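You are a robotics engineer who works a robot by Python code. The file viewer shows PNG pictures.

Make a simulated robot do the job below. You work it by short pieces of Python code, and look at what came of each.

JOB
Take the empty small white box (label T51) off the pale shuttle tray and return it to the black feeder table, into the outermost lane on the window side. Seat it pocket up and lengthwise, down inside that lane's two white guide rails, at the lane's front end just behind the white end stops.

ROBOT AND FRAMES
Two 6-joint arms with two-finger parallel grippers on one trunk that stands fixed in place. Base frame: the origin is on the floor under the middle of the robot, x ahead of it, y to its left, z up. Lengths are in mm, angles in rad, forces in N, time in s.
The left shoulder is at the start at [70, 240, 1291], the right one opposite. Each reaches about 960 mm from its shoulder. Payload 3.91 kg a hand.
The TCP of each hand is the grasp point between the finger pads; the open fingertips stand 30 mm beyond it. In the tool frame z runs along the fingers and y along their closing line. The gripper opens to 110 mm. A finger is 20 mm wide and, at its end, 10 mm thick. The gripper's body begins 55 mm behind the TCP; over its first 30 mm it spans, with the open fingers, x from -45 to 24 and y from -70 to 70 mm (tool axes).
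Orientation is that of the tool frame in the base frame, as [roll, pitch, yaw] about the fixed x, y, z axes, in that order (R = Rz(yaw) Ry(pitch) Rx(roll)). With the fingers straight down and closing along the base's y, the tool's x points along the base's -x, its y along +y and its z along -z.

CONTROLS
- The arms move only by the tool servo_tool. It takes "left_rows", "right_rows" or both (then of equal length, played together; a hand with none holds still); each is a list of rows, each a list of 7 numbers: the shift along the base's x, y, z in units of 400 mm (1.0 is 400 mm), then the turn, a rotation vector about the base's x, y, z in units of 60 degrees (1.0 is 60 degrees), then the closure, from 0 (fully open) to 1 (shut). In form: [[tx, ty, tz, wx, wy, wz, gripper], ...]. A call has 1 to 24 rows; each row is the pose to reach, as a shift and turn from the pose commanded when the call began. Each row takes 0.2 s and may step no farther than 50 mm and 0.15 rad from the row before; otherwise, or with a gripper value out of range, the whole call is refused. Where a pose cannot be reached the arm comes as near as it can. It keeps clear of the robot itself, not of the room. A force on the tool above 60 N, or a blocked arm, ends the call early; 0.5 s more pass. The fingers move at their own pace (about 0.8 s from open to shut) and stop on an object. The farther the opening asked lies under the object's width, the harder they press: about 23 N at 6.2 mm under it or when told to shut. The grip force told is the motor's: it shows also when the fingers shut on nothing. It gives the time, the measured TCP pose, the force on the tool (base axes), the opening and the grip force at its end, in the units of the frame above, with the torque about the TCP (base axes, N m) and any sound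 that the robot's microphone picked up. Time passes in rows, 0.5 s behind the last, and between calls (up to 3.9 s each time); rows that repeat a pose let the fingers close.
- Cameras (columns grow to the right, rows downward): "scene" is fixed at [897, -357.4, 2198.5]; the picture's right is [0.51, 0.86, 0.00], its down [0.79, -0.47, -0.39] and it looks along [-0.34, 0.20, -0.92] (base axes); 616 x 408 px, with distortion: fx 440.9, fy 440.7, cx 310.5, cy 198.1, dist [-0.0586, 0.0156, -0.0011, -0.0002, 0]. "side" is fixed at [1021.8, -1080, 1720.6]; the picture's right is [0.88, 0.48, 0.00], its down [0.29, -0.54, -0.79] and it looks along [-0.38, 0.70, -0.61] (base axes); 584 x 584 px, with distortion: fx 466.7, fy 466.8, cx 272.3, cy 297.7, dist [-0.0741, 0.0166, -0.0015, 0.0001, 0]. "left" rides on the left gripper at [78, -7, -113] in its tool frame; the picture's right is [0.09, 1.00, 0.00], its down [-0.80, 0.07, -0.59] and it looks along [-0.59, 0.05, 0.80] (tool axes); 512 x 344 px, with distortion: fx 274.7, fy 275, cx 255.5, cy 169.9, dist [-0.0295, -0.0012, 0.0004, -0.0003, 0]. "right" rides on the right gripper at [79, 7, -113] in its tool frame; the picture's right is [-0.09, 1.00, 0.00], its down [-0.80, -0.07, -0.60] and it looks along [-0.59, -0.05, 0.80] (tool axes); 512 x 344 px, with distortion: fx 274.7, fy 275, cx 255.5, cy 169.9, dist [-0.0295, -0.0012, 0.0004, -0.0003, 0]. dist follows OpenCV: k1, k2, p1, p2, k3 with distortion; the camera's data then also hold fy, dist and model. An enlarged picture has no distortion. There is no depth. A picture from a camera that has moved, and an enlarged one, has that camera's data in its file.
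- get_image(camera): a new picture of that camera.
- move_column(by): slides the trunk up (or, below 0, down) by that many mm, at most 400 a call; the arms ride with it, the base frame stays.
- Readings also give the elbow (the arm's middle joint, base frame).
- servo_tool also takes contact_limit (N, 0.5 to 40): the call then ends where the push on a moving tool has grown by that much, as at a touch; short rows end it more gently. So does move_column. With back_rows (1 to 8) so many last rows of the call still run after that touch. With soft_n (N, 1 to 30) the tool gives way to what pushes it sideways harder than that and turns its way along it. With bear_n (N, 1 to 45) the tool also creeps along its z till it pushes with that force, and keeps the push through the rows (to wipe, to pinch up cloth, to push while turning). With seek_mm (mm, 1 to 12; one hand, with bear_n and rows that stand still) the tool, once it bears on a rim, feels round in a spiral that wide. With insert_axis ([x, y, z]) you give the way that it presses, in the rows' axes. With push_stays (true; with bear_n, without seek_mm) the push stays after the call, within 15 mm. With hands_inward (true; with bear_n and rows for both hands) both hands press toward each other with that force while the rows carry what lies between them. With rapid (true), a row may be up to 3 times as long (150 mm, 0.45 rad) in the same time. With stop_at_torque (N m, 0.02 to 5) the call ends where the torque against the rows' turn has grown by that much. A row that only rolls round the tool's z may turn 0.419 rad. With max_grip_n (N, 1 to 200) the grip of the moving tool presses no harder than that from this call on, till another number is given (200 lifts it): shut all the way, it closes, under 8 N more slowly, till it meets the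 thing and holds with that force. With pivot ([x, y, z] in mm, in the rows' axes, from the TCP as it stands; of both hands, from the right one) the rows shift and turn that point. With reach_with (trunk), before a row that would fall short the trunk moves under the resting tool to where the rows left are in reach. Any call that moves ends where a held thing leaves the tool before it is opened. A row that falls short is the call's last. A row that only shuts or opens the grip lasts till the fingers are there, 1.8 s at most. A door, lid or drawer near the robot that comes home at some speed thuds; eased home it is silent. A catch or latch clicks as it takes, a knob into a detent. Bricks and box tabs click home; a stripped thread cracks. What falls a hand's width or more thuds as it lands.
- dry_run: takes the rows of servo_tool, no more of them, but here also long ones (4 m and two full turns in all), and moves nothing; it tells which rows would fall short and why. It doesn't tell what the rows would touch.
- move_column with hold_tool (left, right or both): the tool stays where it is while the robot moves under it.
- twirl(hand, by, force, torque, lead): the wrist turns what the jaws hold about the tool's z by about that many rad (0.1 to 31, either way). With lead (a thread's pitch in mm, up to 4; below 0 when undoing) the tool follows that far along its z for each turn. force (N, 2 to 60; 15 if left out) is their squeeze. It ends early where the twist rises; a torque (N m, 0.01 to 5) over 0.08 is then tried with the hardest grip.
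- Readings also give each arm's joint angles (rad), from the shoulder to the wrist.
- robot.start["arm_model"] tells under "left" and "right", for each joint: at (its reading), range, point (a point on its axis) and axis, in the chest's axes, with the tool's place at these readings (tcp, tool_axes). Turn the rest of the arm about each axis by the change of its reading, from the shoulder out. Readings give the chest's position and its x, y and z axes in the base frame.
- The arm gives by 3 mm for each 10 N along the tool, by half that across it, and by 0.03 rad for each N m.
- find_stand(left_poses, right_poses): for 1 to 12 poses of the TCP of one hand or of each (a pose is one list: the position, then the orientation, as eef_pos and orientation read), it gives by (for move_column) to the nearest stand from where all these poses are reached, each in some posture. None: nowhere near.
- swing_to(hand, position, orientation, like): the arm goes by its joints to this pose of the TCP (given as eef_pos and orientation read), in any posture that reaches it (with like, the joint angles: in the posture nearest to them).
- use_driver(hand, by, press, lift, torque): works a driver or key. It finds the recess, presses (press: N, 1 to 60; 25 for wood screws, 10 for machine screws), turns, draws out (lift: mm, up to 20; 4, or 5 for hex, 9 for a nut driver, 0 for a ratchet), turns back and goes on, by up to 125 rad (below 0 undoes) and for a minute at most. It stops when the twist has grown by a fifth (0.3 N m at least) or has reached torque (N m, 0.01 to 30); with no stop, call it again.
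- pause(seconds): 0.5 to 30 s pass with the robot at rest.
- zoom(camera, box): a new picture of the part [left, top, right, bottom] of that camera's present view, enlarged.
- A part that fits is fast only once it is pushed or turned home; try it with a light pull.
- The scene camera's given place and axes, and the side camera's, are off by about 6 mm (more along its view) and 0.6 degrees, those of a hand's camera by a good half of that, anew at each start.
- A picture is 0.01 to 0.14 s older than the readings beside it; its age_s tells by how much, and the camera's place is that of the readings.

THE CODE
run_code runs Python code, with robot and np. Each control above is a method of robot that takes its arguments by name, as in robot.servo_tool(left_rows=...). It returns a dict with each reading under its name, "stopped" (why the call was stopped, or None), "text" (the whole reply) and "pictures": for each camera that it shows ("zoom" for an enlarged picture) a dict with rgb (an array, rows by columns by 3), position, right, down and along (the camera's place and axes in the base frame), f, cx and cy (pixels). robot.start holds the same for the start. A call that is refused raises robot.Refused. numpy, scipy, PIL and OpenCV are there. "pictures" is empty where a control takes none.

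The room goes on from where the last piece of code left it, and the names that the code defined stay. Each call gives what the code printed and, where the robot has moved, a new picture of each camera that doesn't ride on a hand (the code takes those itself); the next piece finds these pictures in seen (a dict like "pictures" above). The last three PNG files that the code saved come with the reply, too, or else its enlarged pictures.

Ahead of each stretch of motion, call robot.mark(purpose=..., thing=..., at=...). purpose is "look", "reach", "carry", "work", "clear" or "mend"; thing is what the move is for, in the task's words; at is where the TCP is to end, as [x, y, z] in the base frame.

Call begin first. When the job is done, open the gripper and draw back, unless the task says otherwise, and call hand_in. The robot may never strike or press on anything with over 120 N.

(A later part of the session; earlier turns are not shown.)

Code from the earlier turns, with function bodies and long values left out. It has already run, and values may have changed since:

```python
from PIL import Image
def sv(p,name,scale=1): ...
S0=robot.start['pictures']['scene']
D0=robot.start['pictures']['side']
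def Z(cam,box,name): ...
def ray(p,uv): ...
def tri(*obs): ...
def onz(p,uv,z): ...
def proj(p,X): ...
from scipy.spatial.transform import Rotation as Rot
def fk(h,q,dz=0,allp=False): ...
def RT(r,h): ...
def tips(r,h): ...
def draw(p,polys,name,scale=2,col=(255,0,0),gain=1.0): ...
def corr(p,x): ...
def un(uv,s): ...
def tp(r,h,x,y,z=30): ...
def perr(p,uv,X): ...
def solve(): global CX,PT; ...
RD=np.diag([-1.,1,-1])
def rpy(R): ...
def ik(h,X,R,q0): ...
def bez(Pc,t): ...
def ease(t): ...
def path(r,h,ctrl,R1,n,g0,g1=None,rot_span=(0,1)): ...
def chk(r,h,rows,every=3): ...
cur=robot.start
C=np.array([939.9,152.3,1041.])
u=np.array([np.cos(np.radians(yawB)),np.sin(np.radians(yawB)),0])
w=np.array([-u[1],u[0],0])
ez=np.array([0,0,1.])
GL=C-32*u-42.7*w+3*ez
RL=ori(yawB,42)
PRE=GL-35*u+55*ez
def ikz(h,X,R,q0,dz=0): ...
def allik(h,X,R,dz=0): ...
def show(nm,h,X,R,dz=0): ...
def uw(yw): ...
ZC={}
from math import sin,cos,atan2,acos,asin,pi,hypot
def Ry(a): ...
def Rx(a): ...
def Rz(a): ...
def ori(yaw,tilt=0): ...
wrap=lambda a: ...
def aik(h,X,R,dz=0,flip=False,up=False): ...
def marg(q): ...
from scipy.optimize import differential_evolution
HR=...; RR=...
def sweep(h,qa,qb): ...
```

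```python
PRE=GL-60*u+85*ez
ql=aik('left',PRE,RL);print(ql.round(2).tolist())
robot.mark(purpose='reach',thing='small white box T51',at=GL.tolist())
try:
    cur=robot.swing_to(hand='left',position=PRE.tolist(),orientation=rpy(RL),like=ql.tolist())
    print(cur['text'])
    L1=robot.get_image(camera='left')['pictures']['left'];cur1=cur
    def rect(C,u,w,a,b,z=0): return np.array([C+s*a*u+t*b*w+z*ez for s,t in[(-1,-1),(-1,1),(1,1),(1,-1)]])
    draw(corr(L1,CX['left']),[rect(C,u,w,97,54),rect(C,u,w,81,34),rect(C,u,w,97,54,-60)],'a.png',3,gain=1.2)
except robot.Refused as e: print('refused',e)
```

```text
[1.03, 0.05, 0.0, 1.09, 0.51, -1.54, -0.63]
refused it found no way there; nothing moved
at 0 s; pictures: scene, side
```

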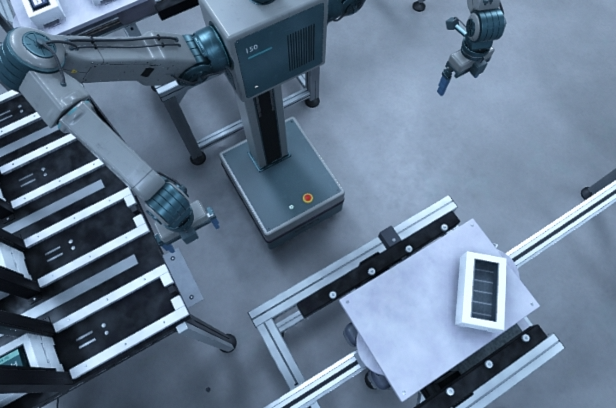

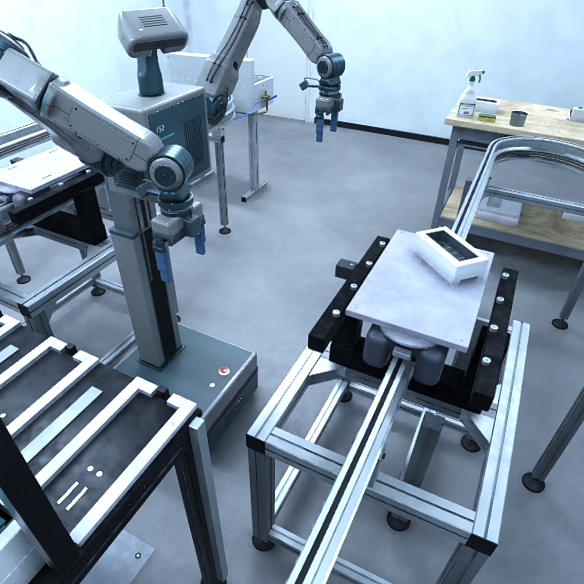

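```python
def afk(h,q,dz=0):
    S,_,_,es,ws=ZC[h];sg=1 if h=='left' else -1
    A=Ry(-q[0])@Rx(sg*q[1]);E=S+[0,0,dz]+A@np.array([20,0,-410.]);A=A@Ry(-q[3]);W=E+A@np.array([-20,0,-360.])
    R=A@Rz(sg*q[4])@Ry(-q[5])@Rz(sg*q[6])@RD
    return W+190*R[:,2],R,E,W
def swing_eval(h,qa,qb):
    F=[afk(h,qa*(1-t)+qb*t) for t in np.linspace(0,1,15)];T=np.array([f[0] for f in F])
    d=T[-1]-T[0];s=np.clip((T-T[0])@d/(d@d+1e-9),0,1);dev=np.linalg.norm(T-T[0]-s[:,None]*d,axis=1).max()
    rot=sum(acos(np.clip((np.trace(a[1].T@b[1])-1)/2,-1,1)) for a,b in zip(F[:-1],F[1:]))
    return np.linalg.norm(np.diff(T,axis=0),axis=1).sum(),dev,min(T[0,2],T[-1,2])-T[:,2].min(),rot
def plan_mid(h,qa,Xg,Rg,flip=False,seed=0):
    qa=np.array(qa)
    def f(x,full=False):
        qb=np.array([x[0],x[1],0,*x[2:]]);Ls,dev,sink,rot=swing_eval(h,qa,qb);X,R,_,_=afk(h,qb)
        rv=Rot.from_matrix(Rg@R.T).as_rotvec();pen=0;qs=[]
        for t in np.linspace(0,1,7)[1:-1]:
            q=aik(h,X+(Xg-X)*t,Rot.from_rotvec(rv*t).as_matrix()@R,0,flip);qs.append(q.round(2).tolist());pen+=max(0,abs(q[5])-1.88)*2000+max(0,abs(q[4])-2.75)*2000
        if full: return qb,X,R,Ls,dev,sink,rot,qs
        return Ls+np.linalg.norm(Xg-X)+100*(rot+np.linalg.norm(rv))+10*max(0,dev-160)+10*max(0,sink-25)+pen
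    b=[(-1,2),(.2,1.1),(.4,2.3)]+([(-2.75,2.75),(.3,1.88)] if flip else [(-2,2),(-1.88,-.3)])+[(-2.9,2.9)]
    s=differential_evolution(f,b,seed=seed,maxiter=60,popsize=10,polish=False)
    out=f(s.x,True);print(round(s.fun),out[0].round(2).tolist(),out[1],out[2][:,2].round(2).tolist(),np.array(out[3:7]),out[7]);return out
ML=plan_mid('left',cur['left_joint angles'],PRE,RL)
sweep('left',cur['left_joint angles'],ML[0])
Dc=corr(D0,CX['side']);Sc=corr(S0,CX['scene'])
print('legs',onz(Dc,(225,231),0),onz(Dc,(255,193),0),'track leg',onz(Sc,(587,193),0),'sensor',tri((Sc,(389,235)),(Dc,(347,264))))
```

```text
656 [0.43, 1.09, 0.0, 2.17, 1.48, -1.41, 0.02] [ 510.3  347.6 1199.4] [0.53, -0.47, -0.71] [165.1  49.9   5.4   1. ] [[0.59, 0.71, 0.0, 2.06, 1.22, -1.71, -0.07], [0.68, 0.48, 0.0, 1.92, 1.01, -1.82, -0.2], [0.76, 0.32, 0.0, 1.76, 0.83, -1.83, -0.33], [0.83, 0.2, 0.0, 1.57, 0.68, -1.78, -0.45], [0.92, 0.11, 0.0, 1.35, 0.58, -1.68, -0.55]]
  tcp [ 446.8  378.3 1238.7] z [0.0, -0.0, -1.0] elbow [ 156.1  467.  1623.2] wrist [ 446.5  378.3 1428.7]
  tcp [ 439.5  398.2 1237.7] z [0.05, -0.07, -1.0] elbow [ 124.4  525.5 1582.2] wrist [ 429.3  411.5 1427. ]
  tcp [ 435.9  412.1 1231.5] z [0.11, -0.14, -0.98] elbow [  99.2  574.4 1528.7] wrist [ 414.3  438.  1418.5]
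  tcp [ 437.   419.2 1222. ] z [0.18, -0.2, -0.96] elbow [  83.   612.1 1465.4] wrist [ 403.   457.2 1405. ]
  tcp [ 443.3  419.1 1211.4] z [0.25, -0.26, -0.93] elbow [  77.5  637.3 1395.7] wrist [ 396.1  468.6 1388.6]
  tcp [ 454.8  411.7 1201.8] z [0.32, -0.32, -0.89] elbow [  83.5  649.1 1323.3] wrist [ 393.9  472.  1371.4]
  tcp [ 470.7  396.9 1195.4] z [0.39, -0.37, -0.84] elbow [ 101.1  647.3 1252. ] wrist [ 396.1  467.5 1355.3]
  tcp [ 489.8  375.3 1194.2] z [0.46, -0.42, -0.78] elbow [ 129.2  631.8 1185.6] wrist [ 402.   455.6 1342.3]
  tcp [ 510.4  347.4 1199.4] z [0.53, -0.47, -0.71] elbow [ 166.   603.2 1127.4] wrist [ 410.4  436.9 1333.9]
legs [-725.9 1450.3    0. ] [-857.3 2129.6    0. ] track leg [ 859.6 1449.     0. ] sensor (array([670.3,  47.6, 954.4]), [3.0, 3.0])
at 0 s; pictures: none, as the robot has not moved
```

```python
XM=ML[1]+(PRE-ML[1])*.22
qm=aik('left',XM,RL);print(XM,qm.round(2).tolist(),swing_eval('left',np.array(cur['left_joint angles']),qm))
def rect(C,u,w,a,b,z=0): return np.array([C+s*a*u+t*b*w+z*ez for s,t in[(-1,-1),(-1,1),(1,1),(1,-1)]])
robot.mark(purpose='reach',thing='small white box T51',at=GL.tolist())
cur=robot.swing_to(hand='left',position=XM.tolist(),orientation=rpy(RL),like=qm.tolist())
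print(cur['text'])
PRE=GL-50*u+60*ez
rows=path(cur,'left',[PRE-70*u+45*ez,PRE],RL,11,0,.5)
chk(cur,'left',rows);dr=robot.dry_run(left_rows=rows)['text'];print(dr)
if cur['stopped'] is None and 'would fall short' not in dr:
    cur=robot.servo_tool(left_rows=rows);print(cur['text'])
L1=robot.get_image(camera='left')['pictures']['left'];cur1=cur
draw(corr(L1,CX['left']),[rect(C,u,w,97,54),rect(C,u,w,81,34),rect(C,u,w,97,54,-60)],'a.png',3,gain=1.2)
```

```text
[ 583.5  311.3 1183.9] [0.65, 0.6, 0.0, 2.01, 1.13, -1.82, -0.17] (np.float64(313.5138602434802), np.float64(92.5777001553757), np.float64(16.428873755936365), 1.0400626482734887)
time: 3.7
left_eef_pos: [582.7, 310.1, 1183.3]
left_orientation: [-3.137, 0.731, 2.411]
left_ft_force: [-0.4, 0.2, 0.2]
left_torque: [-0.01, -0.02, -0.02]
left_opening: 110.0
left_grip_force: 0.0
left_joint angles: [-0.476, 2.529, 0.0, 2.018, 0.508, 0.246, 1.525]
left_elbow: [241.4, 476.6, 1578.2]
right_eef_pos: [467.4, -436.9, 1196.3]
right_orientation: [-3.141, -0.002, -3.141]
right_ft_force: [0.4, -0.5, -0.1]
right_torque: [0.02, -0.02, -0.02]
right_opening: 109.9
right_grip_force: 0.1
right_joint angles: [-0.265, 2.358, 0.0, 1.998, -0.925, 1.021, -2.791]
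right_elbow: [165.5, -529.6, 1565.5]
trunk travel left (down, up): [-786.0, 154.0]
chest position: [2.1, -0.2, 1291.6]
chest axes: [[1.0, 0.0, -0.0025], [0.0, 1.0, 0.0002], [0.0025, -0.0002, 1.0]]
max step 42.49874900808407 0.000562043525025203
0 [ 589.4  307.4 1182.2] [-0.51, 2.57, 0.0, 1.99, 0.64, 0.26, 1.42] 0.2
1 [ 607.6  299.9 1179.2] [-0.54, 2.57, 0.0, 1.96, 0.78, 0.3, 1.27] 13.6
2 [ 634.8  288.5 1174.4] [-0.59, 2.57, 0.0, 1.91, 0.94, 0.35, 1.1] 34.2
3 [ 668.1  274.2 1168. ] [-0.65, 2.57, 0.0, 1.86, 1.08, 0.42, 0.97] 61.0
4 [ 704.9  257.8 1160. ] [-0.7, 2.57, 0.0, 1.8, 1.18, 0.5, 0.87] 92.3
5 [ 742.4  240.1 1150.6] [-0.75, 2.57, 0.0, 1.75, 1.25, 0.56, 0.8] 126.2
6 [ 777.8  222.2 1139.9] [-0.8, 2.57, 0.0, 1.7, 1.3, 0.62, 0.75] 160.3
7 [ 808.4  205.1 1128.4] [-0.83, 2.57, 0.0, 1.67, 1.34, 0.66, 0.72] 191.8
8 [ 831.6  190.3 1117. ] [-0.86, 2.57, 0.0, 1.65, 1.37, 0.69, 0.69] 217.6
9 [ 845.7  179.6 1107.8] [-0.88, 2.57, 0.0, 1.64, 1.38, 0.71, 0.67] 234.9
10 [ 850.4  175.6 1104. ] [-0.89, 2.57, 0.0, 1.64, 1.39, 0.71, 0.66] 241.1
left hand would fall short: row 2, 3, 4, 5, 6, 7, 8, 9, 10, 11 (row 2: joint 2 at its end (1 is at the shoulder); short by 18.0 mm and 0.0 rad; another posture of the arm reaches the last pose; with reach_with the robot looks for a place from which the rows are in reach)
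at 4 s; pictures: scene, side, a.png
```

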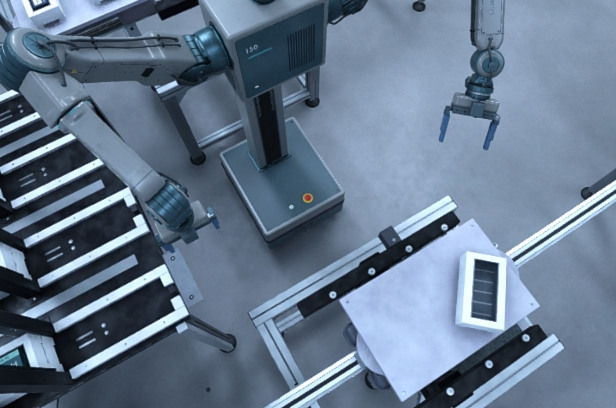

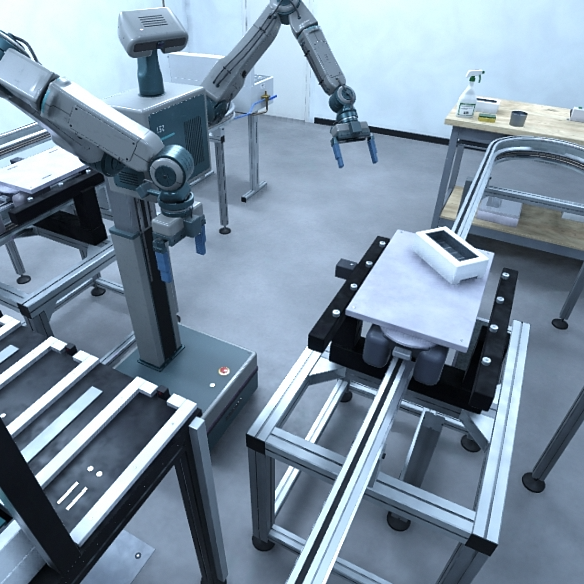

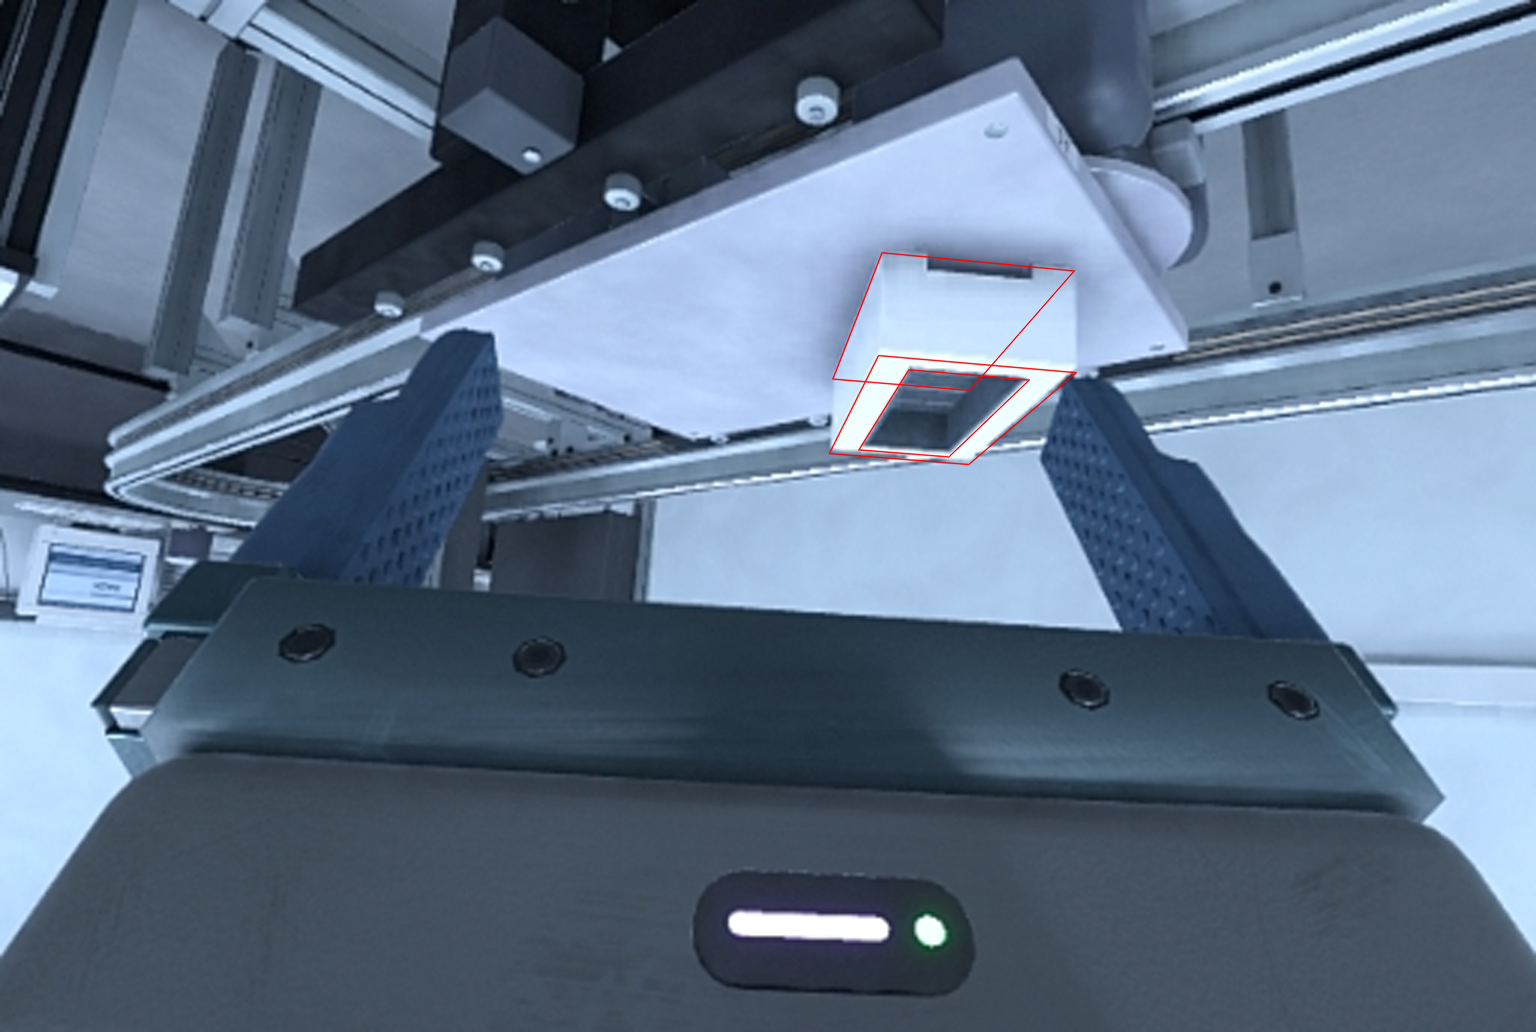

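```python
a=Z('left',[352,120,512,344],'a.png')
b=Z('left',[0,120,160,344],'b.png')
for p,n in((a,'a.png'),(b,'b.png')): Image.fromarray(p['rgb'][::-1,::-1]).resize((p['rgb'].shape[1]*2,p['rgb'].shape[0]*2),Image.LANCZOS).save(n)
for uv in[(500,222),(500,236),(505,300),(5,210),(5,300),(300,190)]:
    v=ray(L1,uv)[1];print(uv,'az',np.degrees(atan2(v[1],v[0])).round(1),'el',np.degrees(asin(v[2])).round(1))
c=Z('left',[260,10,400,160],'c.png');Image.fromarray(c['rgb'][::-1,::-1]).resize((1024,692),Image.LANCZOS).save('c.png')
X0=np.array(cur['left_eef_pos']);PRE=GL-60*u+85*ez
for t in(.1,.2,.3,.4,.5,.6,.7,.8,1):
    X=X0+(PRE-X0)*t
    for fl in(False,True):
        q=aik('left',X,RL,0,fl);print(t,X,q.round(2).tolist(),np.array(swing_eval('left',np.array(cur['left_joint angles']),q)))
```

```text
a.png (346, 512, 3) {'position': array([ 480.6,  395.4, 1214.7]), 'right': array([ 0.6,  0.8, -0.1]), 'down': array([ 0.2, -0.1,  1. ]), 'along': array([ 0.8, -0.6, -0.2]), 'f': 407.1, 'cx': 108.5, 'cy': 76.3, 'age_s': 0.053}
b.png (346, 512, 3) {'position': array([ 480.6,  395.4, 1214.7]), 'right': array([ 0.6,  0.8, -0.1]), 'down': array([ 0.2, -0.1,  1. ]), 'along': array([ 0.8, -0.6, -0.2]), 'f': 407.8, 'cx': 404.0, 'cy': 76.3, 'age_s': 0.053}
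(500, 222) az 3.6 el -3.0
(500, 236) az 3.5 el -0.8
(505, 300) az 3.3 el 8.5
(5, 210) az -81.1 el -0.0
(5, 300) az -78.8 el 13.1
(300, 190) az -29.4 el -8.1
c.png (346, 512, 3) {'position': array([ 480.6,  395.4, 1214.7]), 'right': array([ 0.6,  0.8, -0.1]), 'down': array([ 0.2, -0.1,  1. ]), 'along': array([ 0.8, -0.6, -0.2]), 'f': 619.4, 'cx': 84.5, 'cy': 367.7, 'age_s': 0.053}
0.1 [ 608.7  297.3 1177.9] [0.68, 0.5, 0.0, 1.95, 1.03, -1.86, -0.23] [588.  250.   22.2   2. ]
0.1 [ 608.7  297.3 1177.9] [0.68, 0.5, 0.0, 1.95, -2.11, 1.86, 2.91] [344.6 121.2  21.4   1.2]
0.2 [ 634.8  284.5 1172.4] [0.72, 0.42, 0.0, 1.88, 0.94, -1.87, -0.29] [646.8 267.3  27.1   2.1]
0.2 [ 634.8  284.5 1172.4] [0.72, 0.42, 0.0, 1.88, -2.21, 1.87, 2.85] [375.6 119.1  24.7   1.2]
0.3 [ 660.8  271.8 1167. ] [0.75, 0.34, 0.0, 1.8, 0.85, -1.87, -0.34] [707.6 285.1  31.8   2.2]
0.3 [ 660.8  271.8 1167. ] [0.75, 0.34, 0.0, 1.8, -2.29, 1.87, 2.8] [410.9 119.4  27.5   1.1]
0.4 [ 686.8  259.  1161.6] [0.78, 0.28, 0.0, 1.72, 0.78, -1.85, -0.4] [770.8 303.4  36.4   2.3]
0.4 [ 686.8  259.  1161.6] [0.78, 0.28, 0.0, 1.72, -2.36, 1.85, 2.74] [451.2 123.2  29.8   1.1]
0.5 [ 712.9  246.2 1156.2] [0.81, 0.23, 0.0, 1.64, 0.71, -1.82, -0.45] [836.8 322.4  40.9   2.4]
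0.5 [ 712.9  246.2 1156.2] [0.81, 0.23, 0.0, 1.64, -2.43, 1.82, 2.7] [497.2 131.2  31.6   1.1]
0.6 [ 738.9  233.4 1150.7] [0.85, 0.18, 0.0, 1.54, 0.65, -1.78, -0.49] [906.  342.4  45.2   2.5]
0.6 [ 738.9  233.4 1150.7] [0.85, 0.18, 0.0, 1.54, -2.49, 1.78, 2.65] [549.7 143.9  33.4   1. ]
0.7 [ 764.9  220.6 1145.3] [0.89, 0.14, 0.0, 1.44, 0.61, -1.73, -0.53] [979.2 363.5  49.5   2.6]
0.7 [ 764.9  220.6 1145.3] [0.89, 0.14, 0.0, 1.44, -2.53, 1.73, 2.61] [609.2 162.8  35.3   1. ]
0.8 [ 790.9  207.9 1139.9] [0.93, 0.1, 0.0, 1.34, 0.57, -1.68, -0.56] [1057.3  386.2   53.7    2.7]
0.8 [ 790.9  207.9 1139.9] [0.93, 0.1, 0.0, 1.34, -2.58, 1.68, 2.58] [676.7 186.4  37.2   1. ]
1 [ 843.   182.3 1129. ] [1.03, 0.05, 0.0, 1.09, 0.51, -1.54, -0.63] [1234.9  438.3   62.2    2.9]
1 [ 843.   182.3 1129. ] [1.03, 0.05, 0.0, 1.09, -2.63, 1.54, 2.51] [842.5 250.3  41.    1.2]
at 4 s; pictures: a.png, b.png, c.png
```

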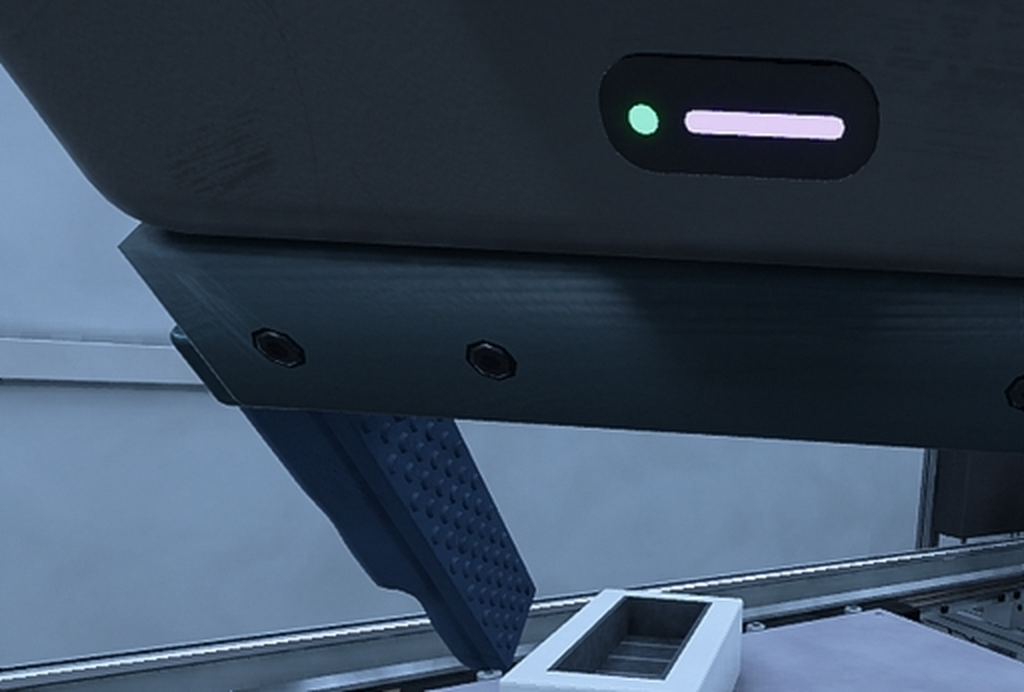

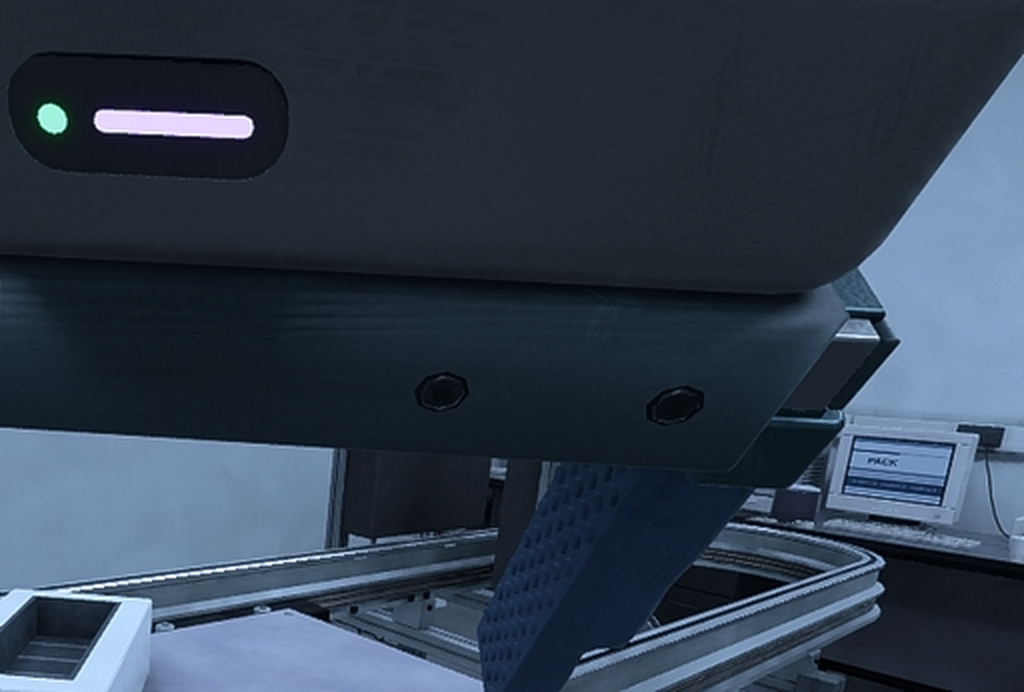

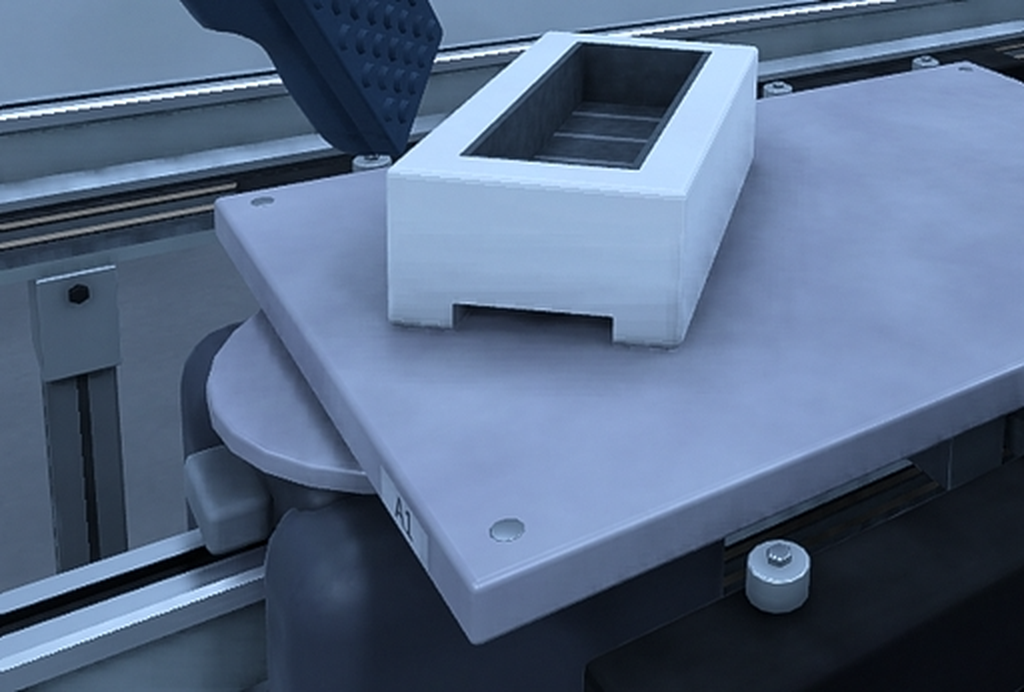

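```python
def camclear(h,q):
    X,R,E,W=afk(h,q);c=X+R@np.array([88,-8 if h=='left' else 8,-125.]);d=(E-W)/np.linalg.norm(E-W);s=max(0,(c-W)@d);return np.linalg.norm(c-W-s*d)
print('earlier',camclear('left',qm),camclear('left',aik('left',PRE,RL)),camclear('left',aik('left',GL,RL)))
qa=np.array(cur['left_joint angles'])
for X in([740,235,1160],[770,225,1150],[790,225,1145]):
  for yw,tl in((-42,42),(-42,55),(-42,65),(-30,65),(-25,70)):
    for fl in(False,True):
        q=aik('left',np.array(X,float),ori(yw,tl),0,fl);print(X,yw,tl,q.round(2).tolist(),np.array(swing_eval('left',qa,q)),round(camclear('left',q)),'up q1',aik('left',np.array(X,float),ori(yw,tl),0,fl,True)[1].round(2))
```

```text
earlier 44.9582075171332 84.88988006061012 101.34355901317505
[740, 235, 1160] -42 42 [0.87, 0.18, 0.0, 1.54, 0.66, -1.79, -0.48] [908.4 344.9  46.9   2.5] 62 up q1 2.96
[740, 235, 1160] -42 42 [0.87, 0.18, 0.0, 1.54, -2.48, 1.79, 2.66] [550.2 145.1  35.9   1. ] 62 up q1 2.96
[740, 235, 1160] -42 55 [0.77, 0.24, 0.0, 1.61, 0.82, -1.56, -0.47] [823.2 311.3  40.2   2.2] 78 up q1 2.9
[740, 235, 1160] -42 55 [0.77, 0.24, 0.0, 1.61, -2.32, 1.56, 2.67] [505.7 134.4  25.8   0.9] 78 up q1 2.9
[740, 235, 1160] -42 65 [0.7, 0.27, 0.0, 1.64, 0.94, -1.37, -0.5] [769.4 289.3  37.    2. ] 91 up q1 2.87
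[740, 235, 1160] -42 65 [0.7, 0.27, 0.0, 1.64, -2.2, 1.37, 2.64] [481.8 130.3  20.3   0.8] 91 up q1 2.87
[740, 235, 1160] -30 65 [0.66, 0.22, 0.0, 1.73, 0.69, -1.33, -0.32] [713.2 267.1  33.1   1.8] 90 up q1 2.92
[740, 235, 1160] -30 65 [0.66, 0.22, 0.0, 1.73, -2.45, 1.33, 2.82] [460.9 115.8  29.8   0.9] 90 up q1 2.92
[740, 235, 1160] -25 70 [0.62, 0.2, 0.0, 1.78, 0.62, -1.21, -0.27] [669.  248.7  31.    1.6] 95 up q1 2.94
[740, 235, 1160] -25 70 [0.62, 0.2, 0.0, 1.78, -2.53, 1.21, 2.87] [446.8 110.4  33.4   1. ] 95 up q1 2.94
[770, 225, 1150] -42 42 [0.91, 0.15, 0.0, 1.42, 0.61, -1.73, -0.53] [990.4 369.9  50.2   2.6] 69 up q1 3.0
[770, 225, 1150] -42 42 [0.91, 0.15, 0.0, 1.42, -2.53, 1.73, 2.61] [617.3 168.4  35.6   1. ] 69 up q1 3.0
[770, 225, 1150] -42 55 [0.81, 0.2, 0.0, 1.49, 0.78, -1.52, -0.53] [904.4 336.3  43.5   2.3] 83 up q1 2.95
[770, 225, 1150] -42 55 [0.81, 0.2, 0.0, 1.49, -2.36, 1.52, 2.61] [572.1 155.1  25.9   0.9] 83 up q1 2.95
[770, 225, 1150] -42 65 [0.75, 0.23, 0.0, 1.53, 0.9, -1.33, -0.56] [851.1 314.7  40.5   2.1] 94 up q1 2.92
[770, 225, 1150] -42 65 [0.75, 0.23, 0.0, 1.53, -2.24, 1.33, 2.58] [549.5 151.4  20.3   0.8] 94 up q1 2.92
[770, 225, 1150] -30 65 [0.7, 0.17, 0.0, 1.62, 0.66, -1.28, -0.38] [789.9 290.8  36.    1.9] 93 up q1 2.97
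[770, 225, 1150] -30 65 [0.7, 0.17, 0.0, 1.62, -2.48, 1.28, 2.76] [522.9 135.1  28.5   0.9] 93 up q1 2.97
[770, 225, 1150] -25 70 [0.66, 0.15, 0.0, 1.67, 0.59, -1.17, -0.33] [744.5 272.1  33.7   1.7] 98 up q1 2.99
[770, 225, 1150] -25 70 [0.66, 0.15, 0.0, 1.67, -2.55, 1.17, 2.81] [507.7 130.1  31.1   1. ] 98 up q1 2.99
[790, 225, 1145] -42 42 [0.94, 0.14, 0.0, 1.33, 0.6, -1.69, -0.57] [1046.   389.5   51.4    2.7] 73 up q1 3.0
[790, 225, 1145] -42 42 [0.94, 0.14, 0.0, 1.33, -2.54, 1.69, 2.57] [664.7 189.   34.9   1. ] 73 up q1 3.0
[790, 225, 1145] -42 55 [0.85, 0.18, 0.0, 1.41, 0.77, -1.48, -0.57] [959.  355.8  44.8   2.4] 86 up q1 2.96
[790, 225, 1145] -42 55 [0.85, 0.18, 0.0, 1.41, -2.37, 1.48, 2.57] [618.7 175.   25.    0.9] 86 up q1 2.96
[790, 225, 1145] -42 65 [0.78, 0.21, 0.0, 1.44, 0.9, -1.31, -0.61] [905.7 334.4  41.8   2.2] 96 up q1 2.93
[790, 225, 1145] -42 65 [0.78, 0.21, 0.0, 1.44, -2.24, 1.31, 2.54] [596.8 171.3  19.3   0.9] 96 up q1 2.93
[790, 225, 1145] -30 65 [0.73, 0.16, 0.0, 1.55, 0.66, -1.25, -0.42] [840.2 309.   36.8   1.9] 96 up q1 2.98
[790, 225, 1145] -30 65 [0.73, 0.16, 0.0, 1.55, -2.48, 1.25, 2.73] [565.4 153.6  27.2   0.9] 96 up q1 2.98
[790, 225, 1145] -25 70 [0.69, 0.14, 0.0, 1.59, 0.6, -1.13, -0.36] [793.4 289.9  34.2   1.8] 100 up q1 3.0
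[790, 225, 1145] -25 70 [0.69, 0.14, 0.0, 1.59, -2.55, 1.13, 2.78] [549.2 148.3  29.2   1. ] 100 up q1 3.0
at 4 s; pictures: none, as the robot has not moved
```

```python
XM=np.array([760,228,1160.]);RM=ori(-32,68);qm=aik('left',XM,RM,0,True);print(qm.round(2).tolist(),swing_eval('left',qa,qm))
robot.mark(purpose='reach',thing='small white box T51',at=GL.tolist())
try:
    cur=robot.swing_to(hand='left',position=XM.tolist(),orientation=rpy(RM),like=qm.tolist())
    print(cur['text'])
    L2=robot.get_image(camera='left')['pictures']['left'];cur2=cur
    Image.fromarray(L2['rgb'][::-1,::-1]).resize((1536,1032),Image.LANCZOS).save('a.png')
except robot.Refused as e: print('refused',e)
```

```text
[0.69, 0.21, 0.0, 1.66, -2.4, 1.25, 2.75] (np.float64(496.7692836072822), np.float64(128.63957817364545), np.float64(27.45489562856028), 0.901277349457391)
refused it found no way there; nothing moved
at 4 s; pictures: scene, side
```

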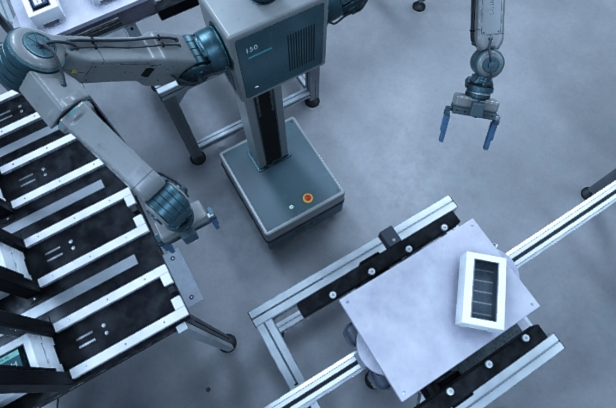

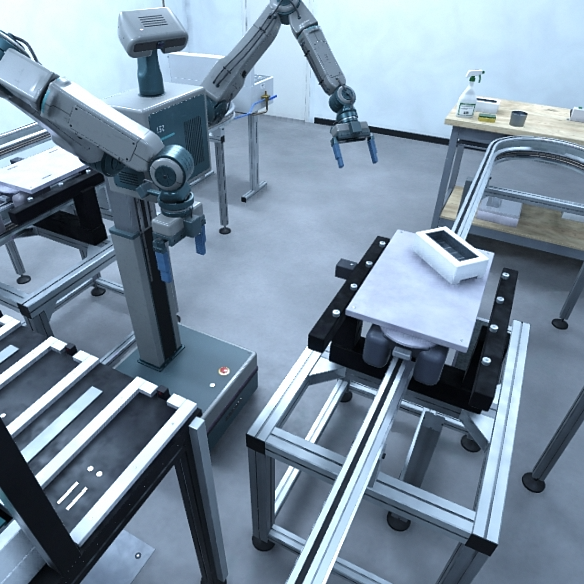

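```python
sweep('left',qa,qm)
print([round(camclear('left',qa*(1-t)+qm*t)) for t in np.linspace(0,1,11)])
def row_to(r,h,X,R,g=0):
    R0_,t0=RT(r,h);return [*map(float,(np.array(X)-t0)/400),*map(float,Rot.from_matrix(R@R0_.T).as_rotvec()/(pi/3)),g]
print(robot.dry_run(left_rows=[row_to(cur,'left',XM,RM)])['text'])
print(robot.find_stand(left_poses=[XM.tolist()+rpy(RM)])['text'])
print(robot.find_stand(left_poses=[GL.tolist()+rpy(RL),PRE.tolist()+rpy(RL)])['text'])
Ch=np.array([778,-100,1076.]);yw=-92;uu,ww=uw(yw)
HL=Ch-32*uu-42.7*ww+3*ez;HR=Ch+18*uu+42.7*ww+4*ez;RR=ori(yw+180,12)
print(robot.find_stand(left_poses=[HL.tolist()+rpy(ori(yw,42))])['text'])
print(robot.find_stand(right_poses=[HR.tolist()+rpy(RR)])['text'])
```

```text
tcp [ 579.8  311.4 1187.6] z [0.5, -0.45, -0.74] elbow [ 240.5  475.8 1581.4] wrist [ 485.1  396.6 1328.6]
  tcp [ 571.3  355.8 1230. ] z [0.55, -0.58, -0.6] elbow [ 170.5  562.  1526. ] wrist [ 466.5  465.8 1344.1]
  tcp [ 558.1  397.4 1242.6] z [0.58, -0.65, -0.49] elbow [ 116.7  621.2 1437.1] wrist [ 447.7  521.6 1334.8]
  tcp [ 554.   427.5 1227.9] z [0.61, -0.68, -0.41] elbow [  90.6  648.5 1327.1] wrist [ 438.7  557.3 1305.1]
  tcp [ 568.7  438.6 1195.9] z [0.64, -0.68, -0.36] elbow [  97.7  641.6 1212. ] wrist [ 446.7  567.4 1264.1]
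  tcp [ 604.4  425.4 1160.7] z [0.69, -0.65, -0.34] elbow [ 136.7  601.  1108.9] wrist [ 474.2  548.3 1224.4]
  tcp [ 656.1  385.2 1136.3] z [0.73, -0.6, -0.33] elbow [ 199.1  530.1 1032.8] wrist [ 517.6  499.2 1199. ]
  tcp [ 712.9  318.1 1133.9] z [0.76, -0.55, -0.34] elbow [271.8 435.  993.5] wrist [ 567.7  421.8 1199.2]
  tcp [ 760.1  227.7 1160.1] z [0.79, -0.49, -0.37] elbow [338.7 323.5 994.4] wrist [ 610.6  321.1 1231.2]
[110, 110, 110, 110, 110, 110, 110, 109, 106, 101, 95]
left hand would fall short: row 1 (row 1: joint 2 at its end (1 is at the shoulder); short by 184.0 mm and 0.454 rad; another posture of the arm reaches the last pose; with reach_with the robot looks for a place from which the rows are in reach)
by: 0.0
by: 0.0
by: 0.0
by: None
at 4 s; pictures: scene, side
```

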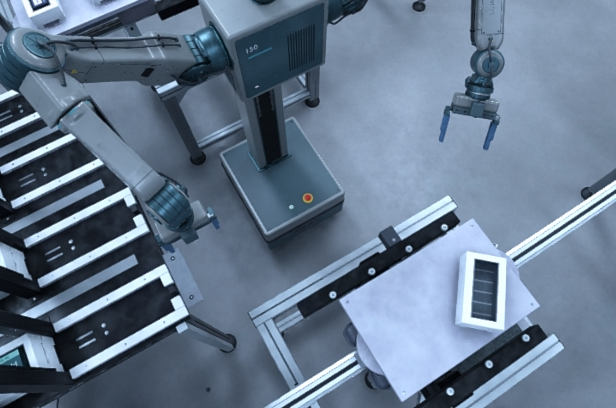

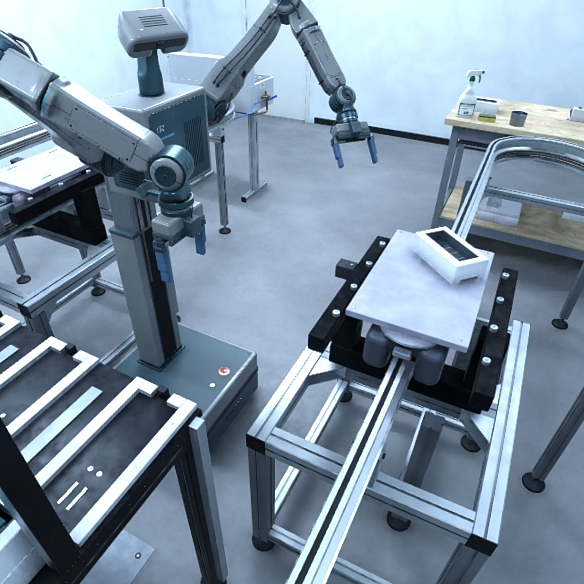

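```python
import time
t0=time.time()
for X in([820,-120,1080],[790,-120,1080],[760,-130,1040],[800,-240,1080]):
    for yw_,tl in((90,0),(90,15),(-90,0),(-90,-15)):
        r=robot.find_stand(right_poses=[list(map(float,X))+rpy(ori(yw_,tl))])
        print(X,yw_,tl,aik('right',np.array(X,float),ori(yw_,tl)).round(2).tolist(),r['text'])
for yw_,tl in((90,0),(90,15),(-90,0)):
    print('lane',yw_,tl,robot.find_stand(right_poses=[[520,-715,962.]+rpy(ori(yw_,tl))])['text'])
print(time.time()-t0)
```

```text
[820, -120, 1080] 90 0 [1.34, -0.16, 0.0, 0.43, -0.04, -1.77, -1.42] by: None
[820, -120, 1080] 90 15 [1.29, -0.1, 0.0, 0.51, 0.24, -1.77, -1.43] by: None
[820, -120, 1080] -90 0 [1.34, -0.16, 0.0, 0.43, -0.04, -1.77, 1.72] by: None
[820, -120, 1080] -90 -15 [1.29, -0.1, 0.0, 0.51, 0.24, -1.77, 1.72] by: None
[790, -120, 1080] 90 0 [1.19, -0.18, 0.0, 0.75, -0.07, -1.94, -1.43] by: 0.0
[790, -120, 1080] 90 15 [1.16, -0.1, 0.0, 0.8, 0.23, -1.92, -1.39] by: 0.0
[790, -120, 1080] -90 0 [1.19, -0.18, 0.0, 0.75, -0.07, -1.94, 1.71] by: 0.0
[790, -120, 1080] -90 -15 [1.16, -0.1, 0.0, 0.8, 0.23, -1.92, 1.75] by: 0.0
[760, -130, 1040] 90 0 [1.03, -0.17, 0.0, 0.95, -0.1, -1.99, -1.46] by: 0.0
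[760, -130, 1040] 90 15 [1.01, -0.1, 0.0, 0.99, 0.23, -1.97, -1.4] by: 0.0
[760, -130, 1040] -90 0 [1.03, -0.17, 0.0, 0.95, -0.1, -1.99, 1.68] by: 0.0
[760, -130, 1040] -90 -15 [1.01, -0.1, 0.0, 0.99, 0.23, -1.97, 1.74] by: 0.0
[800, -240, 1080] 90 0 [1.19, 0.0, 0.0, 0.75, 0.0, -1.94, -1.57] by: 0.0
[800, -240, 1080] 90 15 [1.19, 0.07, 0.0, 0.73, 0.31, -1.92, -1.53] by: 0.0
[800, -240, 1080] -90 0 [1.19, 0.0, 0.0, 0.75, 0.0, -1.94, 1.57] by: 0.0
[800, -240, 1080] -90 -15 [1.19, 0.07, 0.0, 0.73, 0.31, -1.92, 1.61] by: 0.0
lane 90 0 by: -100.0
lane 90 15 by: -100.0
lane -90 0 by: -100.0
1.3466618061065674
at 4 s; pictures: scene, side
```

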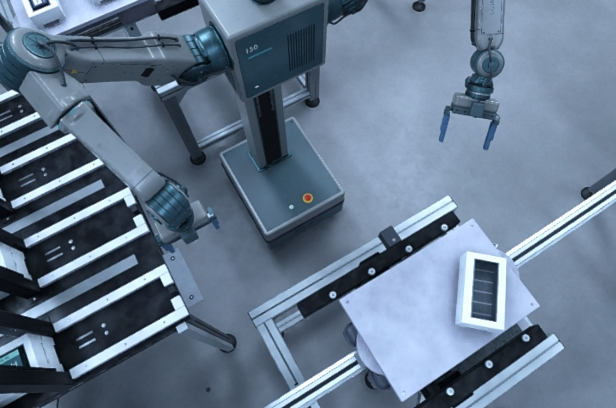

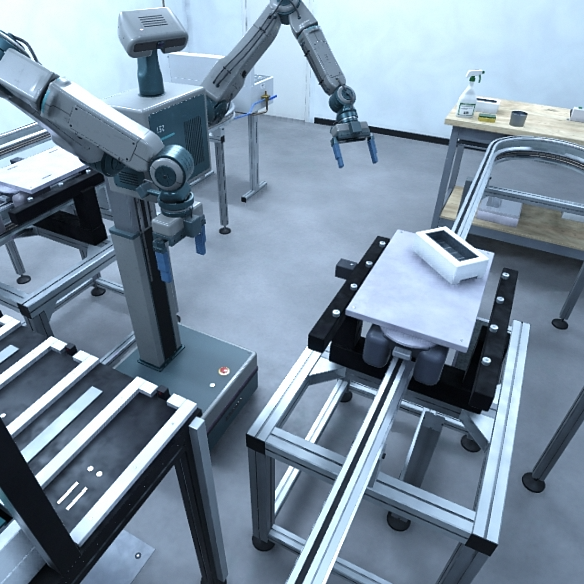

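```python
def fs(h,X,R): return robot.find_stand(**{h+'_poses':[list(map(float,X))+rpy(R)]})['text']
for X in([520,-715,1100],[520,-715,1040],[520,-715,1000],[520,-715,980],[520,-715,962],[520,-715,900],[600,-600,962],[700,-450,962],[740,-240,962],[740,-240,900],[600,-600,1040],[700,-450,1040],[800,-120,1080],[805,-120,1080],[810,-120,1080],[815,-120,1080],[700,-240,1100],[600,-240,1040]):
    X=np.array(X,float);R=ori(90)
    print(X,aik('right',X,R).round(2).tolist(),aik('right',X,R,0,True,True).round(2).tolist(),fs('right',X,R))
print(robot.dry_run(right_rows=[row_to(cur,'right',[520,-715,1100],ori(-90)),row_to(cur,'right',[520,-715,962],ori(-90))])['text'])
for y in(-800,-830,-840,-850,-860,-870):
    X=np.array([520,y,1100.]);print(y,aik('right',X,ori(0),0,True,True).round(2).tolist(),robot.dry_run(right_rows=[row_to(cur,'right',X,ori(0))])['text'],fs('right',X,ori(0)))
```

```text
[ 520. -715. 1100.] [0.67, 1.03, 0.0, 1.22, 0.85, -2.03, -1.91] [-0.69, 2.11, 0.0, 1.22, -0.84, 1.1, 1.23] by: 0.0
[ 520. -715. 1040.] [0.56, 1.02, 0.0, 1.2, 0.87, -1.91, -1.9] [-0.84, 2.12, 0.0, 1.2, -0.76, 0.97, 1.19] by: 0.0
[ 520. -715. 1000.] [0.51, 1.0, 0.0, 1.18, 0.86, -1.84, -1.91] [-0.95, 2.15, 0.0, 1.18, -0.68, 0.89, 1.14] by: -100.0
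[ 520. -715.  980.] [0.48, 0.98, 0.0, 1.16, 0.86, -1.8, -1.92] [-1.01, 2.16, 0.0, 1.16, -0.62, 0.85, 1.11] by: -100.0
[ 520. -715.  962.] [0.47, 0.96, 0.0, 1.14, 0.85, -1.77, -1.93] [-1.07, 2.18, 0.0, 1.14, -0.57, 0.82, 1.08] by: -100.0
[ 520. -715.  900.] [0.44, 0.9, 0.0, 1.06, 0.8, -1.66, -1.97] [-1.28, 2.24, 0.0, 1.06, -0.35, 0.73, 0.95] by: -200.0
[ 600. -600.  962.] [0.62, 0.7, 0.0, 1.21, 0.59, -1.9, -1.82] [-1.14, 2.44, 0.0, 1.21, -0.41, 0.74, 1.22] by: -100.0
[ 700. -450.  962.] [0.82, 0.36, 0.0, 1.09, 0.26, -1.93, -1.75] [-1.25, 2.78, 0.0, 1.09, -0.16, 0.79, 1.34] by: 0.0
[ 740. -240.  962.] [0.87, 0.0, 0.0, 1.06, 0.0, -1.93, -1.57] [-1.29, 3.14, 0.0, 1.06, -0.0, 0.8, 1.57] by: 0.0
[ 740. -240.  900.] [0.83, 0.0, 0.0, 0.96, 0.0, -1.79, -1.57] [-1.41, 3.14, 0.0, 0.96, -0.0, 0.76, 1.57] by: -100.0
[ 600. -600. 1040.] [0.72, 0.74, 0.0, 1.27, 0.61, -2.05, -1.8] [-0.96, 2.41, 0.0, 1.27, -0.54, 0.86, 1.3] by: 0.0
[ 700. -450. 1040.] [0.91, 0.37, 0.0, 1.15, 0.26, -2.08, -1.74] [-1.1, 2.77, 0.0, 1.15, -0.22, 0.87, 1.38] by: 100.0
[ 800. -120. 1080.] [1.23, -0.17, 0.0, 0.66, -0.06, -1.89, -1.43] [-1.29, 3.31, 0.0, 0.66, 0.05, 1.19, 1.72] by: None
[ 805. -120. 1080.] [1.25, -0.17, 0.0, 0.61, -0.06, -1.87, -1.43] [-1.31, 3.31, 0.0, 0.61, 0.05, 1.21, 1.72] by: None
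[ 810. -120. 1080.] [1.28, -0.17, 0.0, 0.56, -0.05, -1.84, -1.43] [-1.34, 3.31, 0.0, 0.56, 0.04, 1.24, 1.72] by: None
[ 815. -120. 1080.] [1.3, -0.16, 0.0, 0.5, -0.04, -1.81, -1.42] [-1.36, 3.31, 0.0, 0.5, 0.03, 1.28, 1.72] by: None
[ 700. -240. 1100.] [0.95, 0.0, 0.0, 1.33, 0.0, -2.28, -1.57] [-0.96, 3.14, 0.0, 1.33, -0.0, 0.85, 1.57] by: None
[ 600. -240. 1040.] [0.67, 0.0, 0.0, 1.72, 0.0, -2.38, -1.57] [-0.9, 3.14, 0.0, 1.72, -0.0, 0.52, 1.57] by: None
every row is in reach
-800 [-0.92, 2.14, 0.0, 0.84, -0.58, 1.18, 2.49] right hand would fall short: row 1 (row 1: joint 6 at its end (1 is at the shoulder); short by 232.0 mm and 0.0 rad; another posture of the arm reaches the last pose; with reach_with the robot looks for a place from which the rows are in reach) by: 0.0
-830 [-1.06, 2.16, 0.0, 0.65, -0.44, 1.25, 2.37] right hand would fall short: row 1 (row 1: joint 6 at its end (1 is at the shoulder); short by 260.0 mm and 0.0 rad; another posture of the arm reaches the last pose; with reach_with the robot looks for a place from which the rows are in reach) by: None
-840 [-1.13, 2.17, 0.0, 0.56, -0.38, 1.29, 2.33] right hand would fall short: row 1 (row 1: joint 6 at its end (1 is at the shoulder); short by 268.0 mm and 0.0 rad; another posture of the arm reaches the last pose; with reach_with the robot looks for a place from which the rows are in reach) by: None
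-850 [-1.21, 2.17, 0.0, 0.46, -0.31, 1.33, 2.28] right hand would fall short: row 1 (row 1: joint 6 at its end (1 is at the shoulder); short by 278.0 mm and 0.0 rad; another posture of the arm reaches the last pose; with reach_with the robot looks for a place from which the rows are in reach) by: None
-860 [-1.33, 2.18, 0.0, 0.31, -0.2, 1.41, 2.23] right hand would fall short: row 1 (row 1: joint 6 at its end (1 is at the shoulder); short by 289.0 mm and 0.0 rad; another posture of the arm reaches the last pose; with reach_with the robot looks for a place from which the rows are in reach) by: None
-870 [-1.49, 2.18, 0.0, 0.02, -0.06, 1.59, 2.18] right hand would fall short: row 1 (row 1: joint 6 at its end (1 is at the shoulder); short by 298.0 mm and 0.0 rad; no clear posture reaches the last pose from here; it does with the tool turned by [-0.524, 0.0, 0.0] rad about the base axes; with reach_with the robot looks for a place from which the rows are in reach) by: None
at 4 s; pictures: scene, side
```

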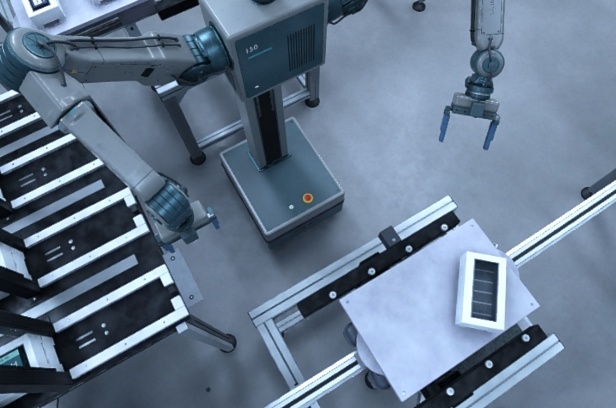

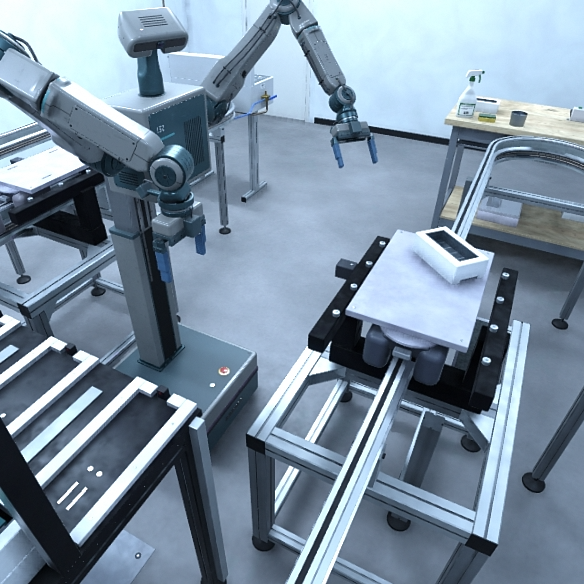

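```python
print(robot.dry_run(right_rows=[row_to(cur,'right',[520,-715,1100],ori(-90)),row_to(cur,'right',[520,-715,880],ori(-90))])['text'])
print(robot.dry_run(right_rows=[row_to(cur,'right',HR,RR)])['text'])
def tdev(h,qa,qb):
    ts=np.linspace(0,1,15);T=np.array([afk(h,qa*(1-t)+qb*t)[0] for t in ts]);return np.linalg.norm(T-T[0]-ts[:,None]*(T[-1]-T[0]),axis=1).max()
for X in([620,280,1180],[640,270,1180],[660,265,1180],[690,255,1175],[720,245,1170]):
  for yw_,tl in((-42,65),(-32,68),(-32,75)):
        X=np.array(X,float);q=aik('left',X,ori(yw_,tl),0,True);print(X,yw_,tl,q.round(2).tolist(),np.array(swing_eval('left',qa,q)),round(tdev('left',qa,q)),round(camclear('left',q)),'up q1',aik('left',X,ori(yw_,tl),0,True,True)[1].round(2))
```

```text
right hand would fall short: row 2 (row 2: joint 1 at its end (1 is at the shoulder); short by 48.0 mm and 0.0 rad; another posture of the arm reaches the last pose; with reach_with the robot looks for a place from which the rows are in reach)
right hand would fall short: row 1 (row 1: joint 2, 6 at its end (1 is at the shoulder); short by 442.0 mm and 1.414 rad; another posture of the arm reaches the last pose; with reach_with the robot looks for a place from which the rows are in reach)
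[ 620.  280. 1180.] -42 65 [0.5, 0.59, 0.0, 2.0, -1.97, 1.31, 2.88] [285.1  96.3  14.1   0.9] 121 88 up q1 2.55
[ 620.  280. 1180.] -32 68 [0.45, 0.56, 0.0, 2.08, -2.18, 1.25, 3.04] [279.6  92.5  24.9   1. ] 118 92 up q1 2.58
[ 620.  280. 1180.] -32 75 [0.39, 0.58, 0.0, 2.09, -2.15, 1.06, 3.01] [259.6  85.4  23.2   0.9] 110 101 up q1 2.56
[ 640.  270. 1180.] -42 65 [0.55, 0.51, 0.0, 1.95, -2.03, 1.36, 2.85] [313.2  98.   16.6   0.9] 132 86 up q1 2.63
[ 640.  270. 1180.] -32 68 [0.5, 0.48, 0.0, 2.03, -2.23, 1.29, 2.99] [304.6  92.3  27.2   1. ] 127 90 up q1 2.66
[ 640.  270. 1180.] -32 75 [0.43, 0.5, 0.0, 2.04, -2.19, 1.11, 2.97] [286.1  86.3  25.    1. ] 121 99 up q1 2.64
[ 660.  265. 1180.] -42 65 [0.59, 0.46, 0.0, 1.89, -2.06, 1.38, 2.81] [339.7 101.2  17.9   0.9] 142 86 up q1 2.68
[ 660.  265. 1180.] -32 68 [0.54, 0.43, 0.0, 1.98, -2.26, 1.3, 2.95] [327.4  93.2  27.8   1. ] 135 89 up q1 2.72
[ 660.  265. 1180.] -32 75 [0.48, 0.45, 0.0, 1.98, -2.22, 1.13, 2.92] [310.3  88.4  25.4   0.9] 130 99 up q1 2.7
[ 690.  255. 1175.] -42 65 [0.63, 0.38, 0.0, 1.8, -2.12, 1.39, 2.75] [386.2 108.6  19.1   0.8] 159 86 up q1 2.76
[ 690.  255. 1175.] -32 68 [0.58, 0.35, 0.0, 1.89, -2.3, 1.3, 2.88] [368.7  97.8  27.7   1. ] 150 90 up q1 2.79
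[ 690.  255. 1175.] -32 75 [0.53, 0.37, 0.0, 1.9, -2.25, 1.14, 2.85] [353.9  94.9  24.9   0.9] 146 99 up q1 2.78
[ 720.  245. 1170.] -42 65 [0.68, 0.32, 0.0, 1.7, -2.17, 1.39, 2.69] [439.3 120.5  20.3   0.8] 179 88 up q1 2.82
[ 720.  245. 1170.] -32 68 [0.63, 0.28, 0.0, 1.79, -2.35, 1.29, 2.82] [417.2 107.7  27.5   0.9] 168 91 up q1 2.86
[ 720.  245. 1170.] -32 75 [0.58, 0.3, 0.0, 1.8, -2.29, 1.14, 2.79] [404.6 106.5  24.4   0.9] 165 100 up q1 2.84
at 4 s; pictures: scene, side
```

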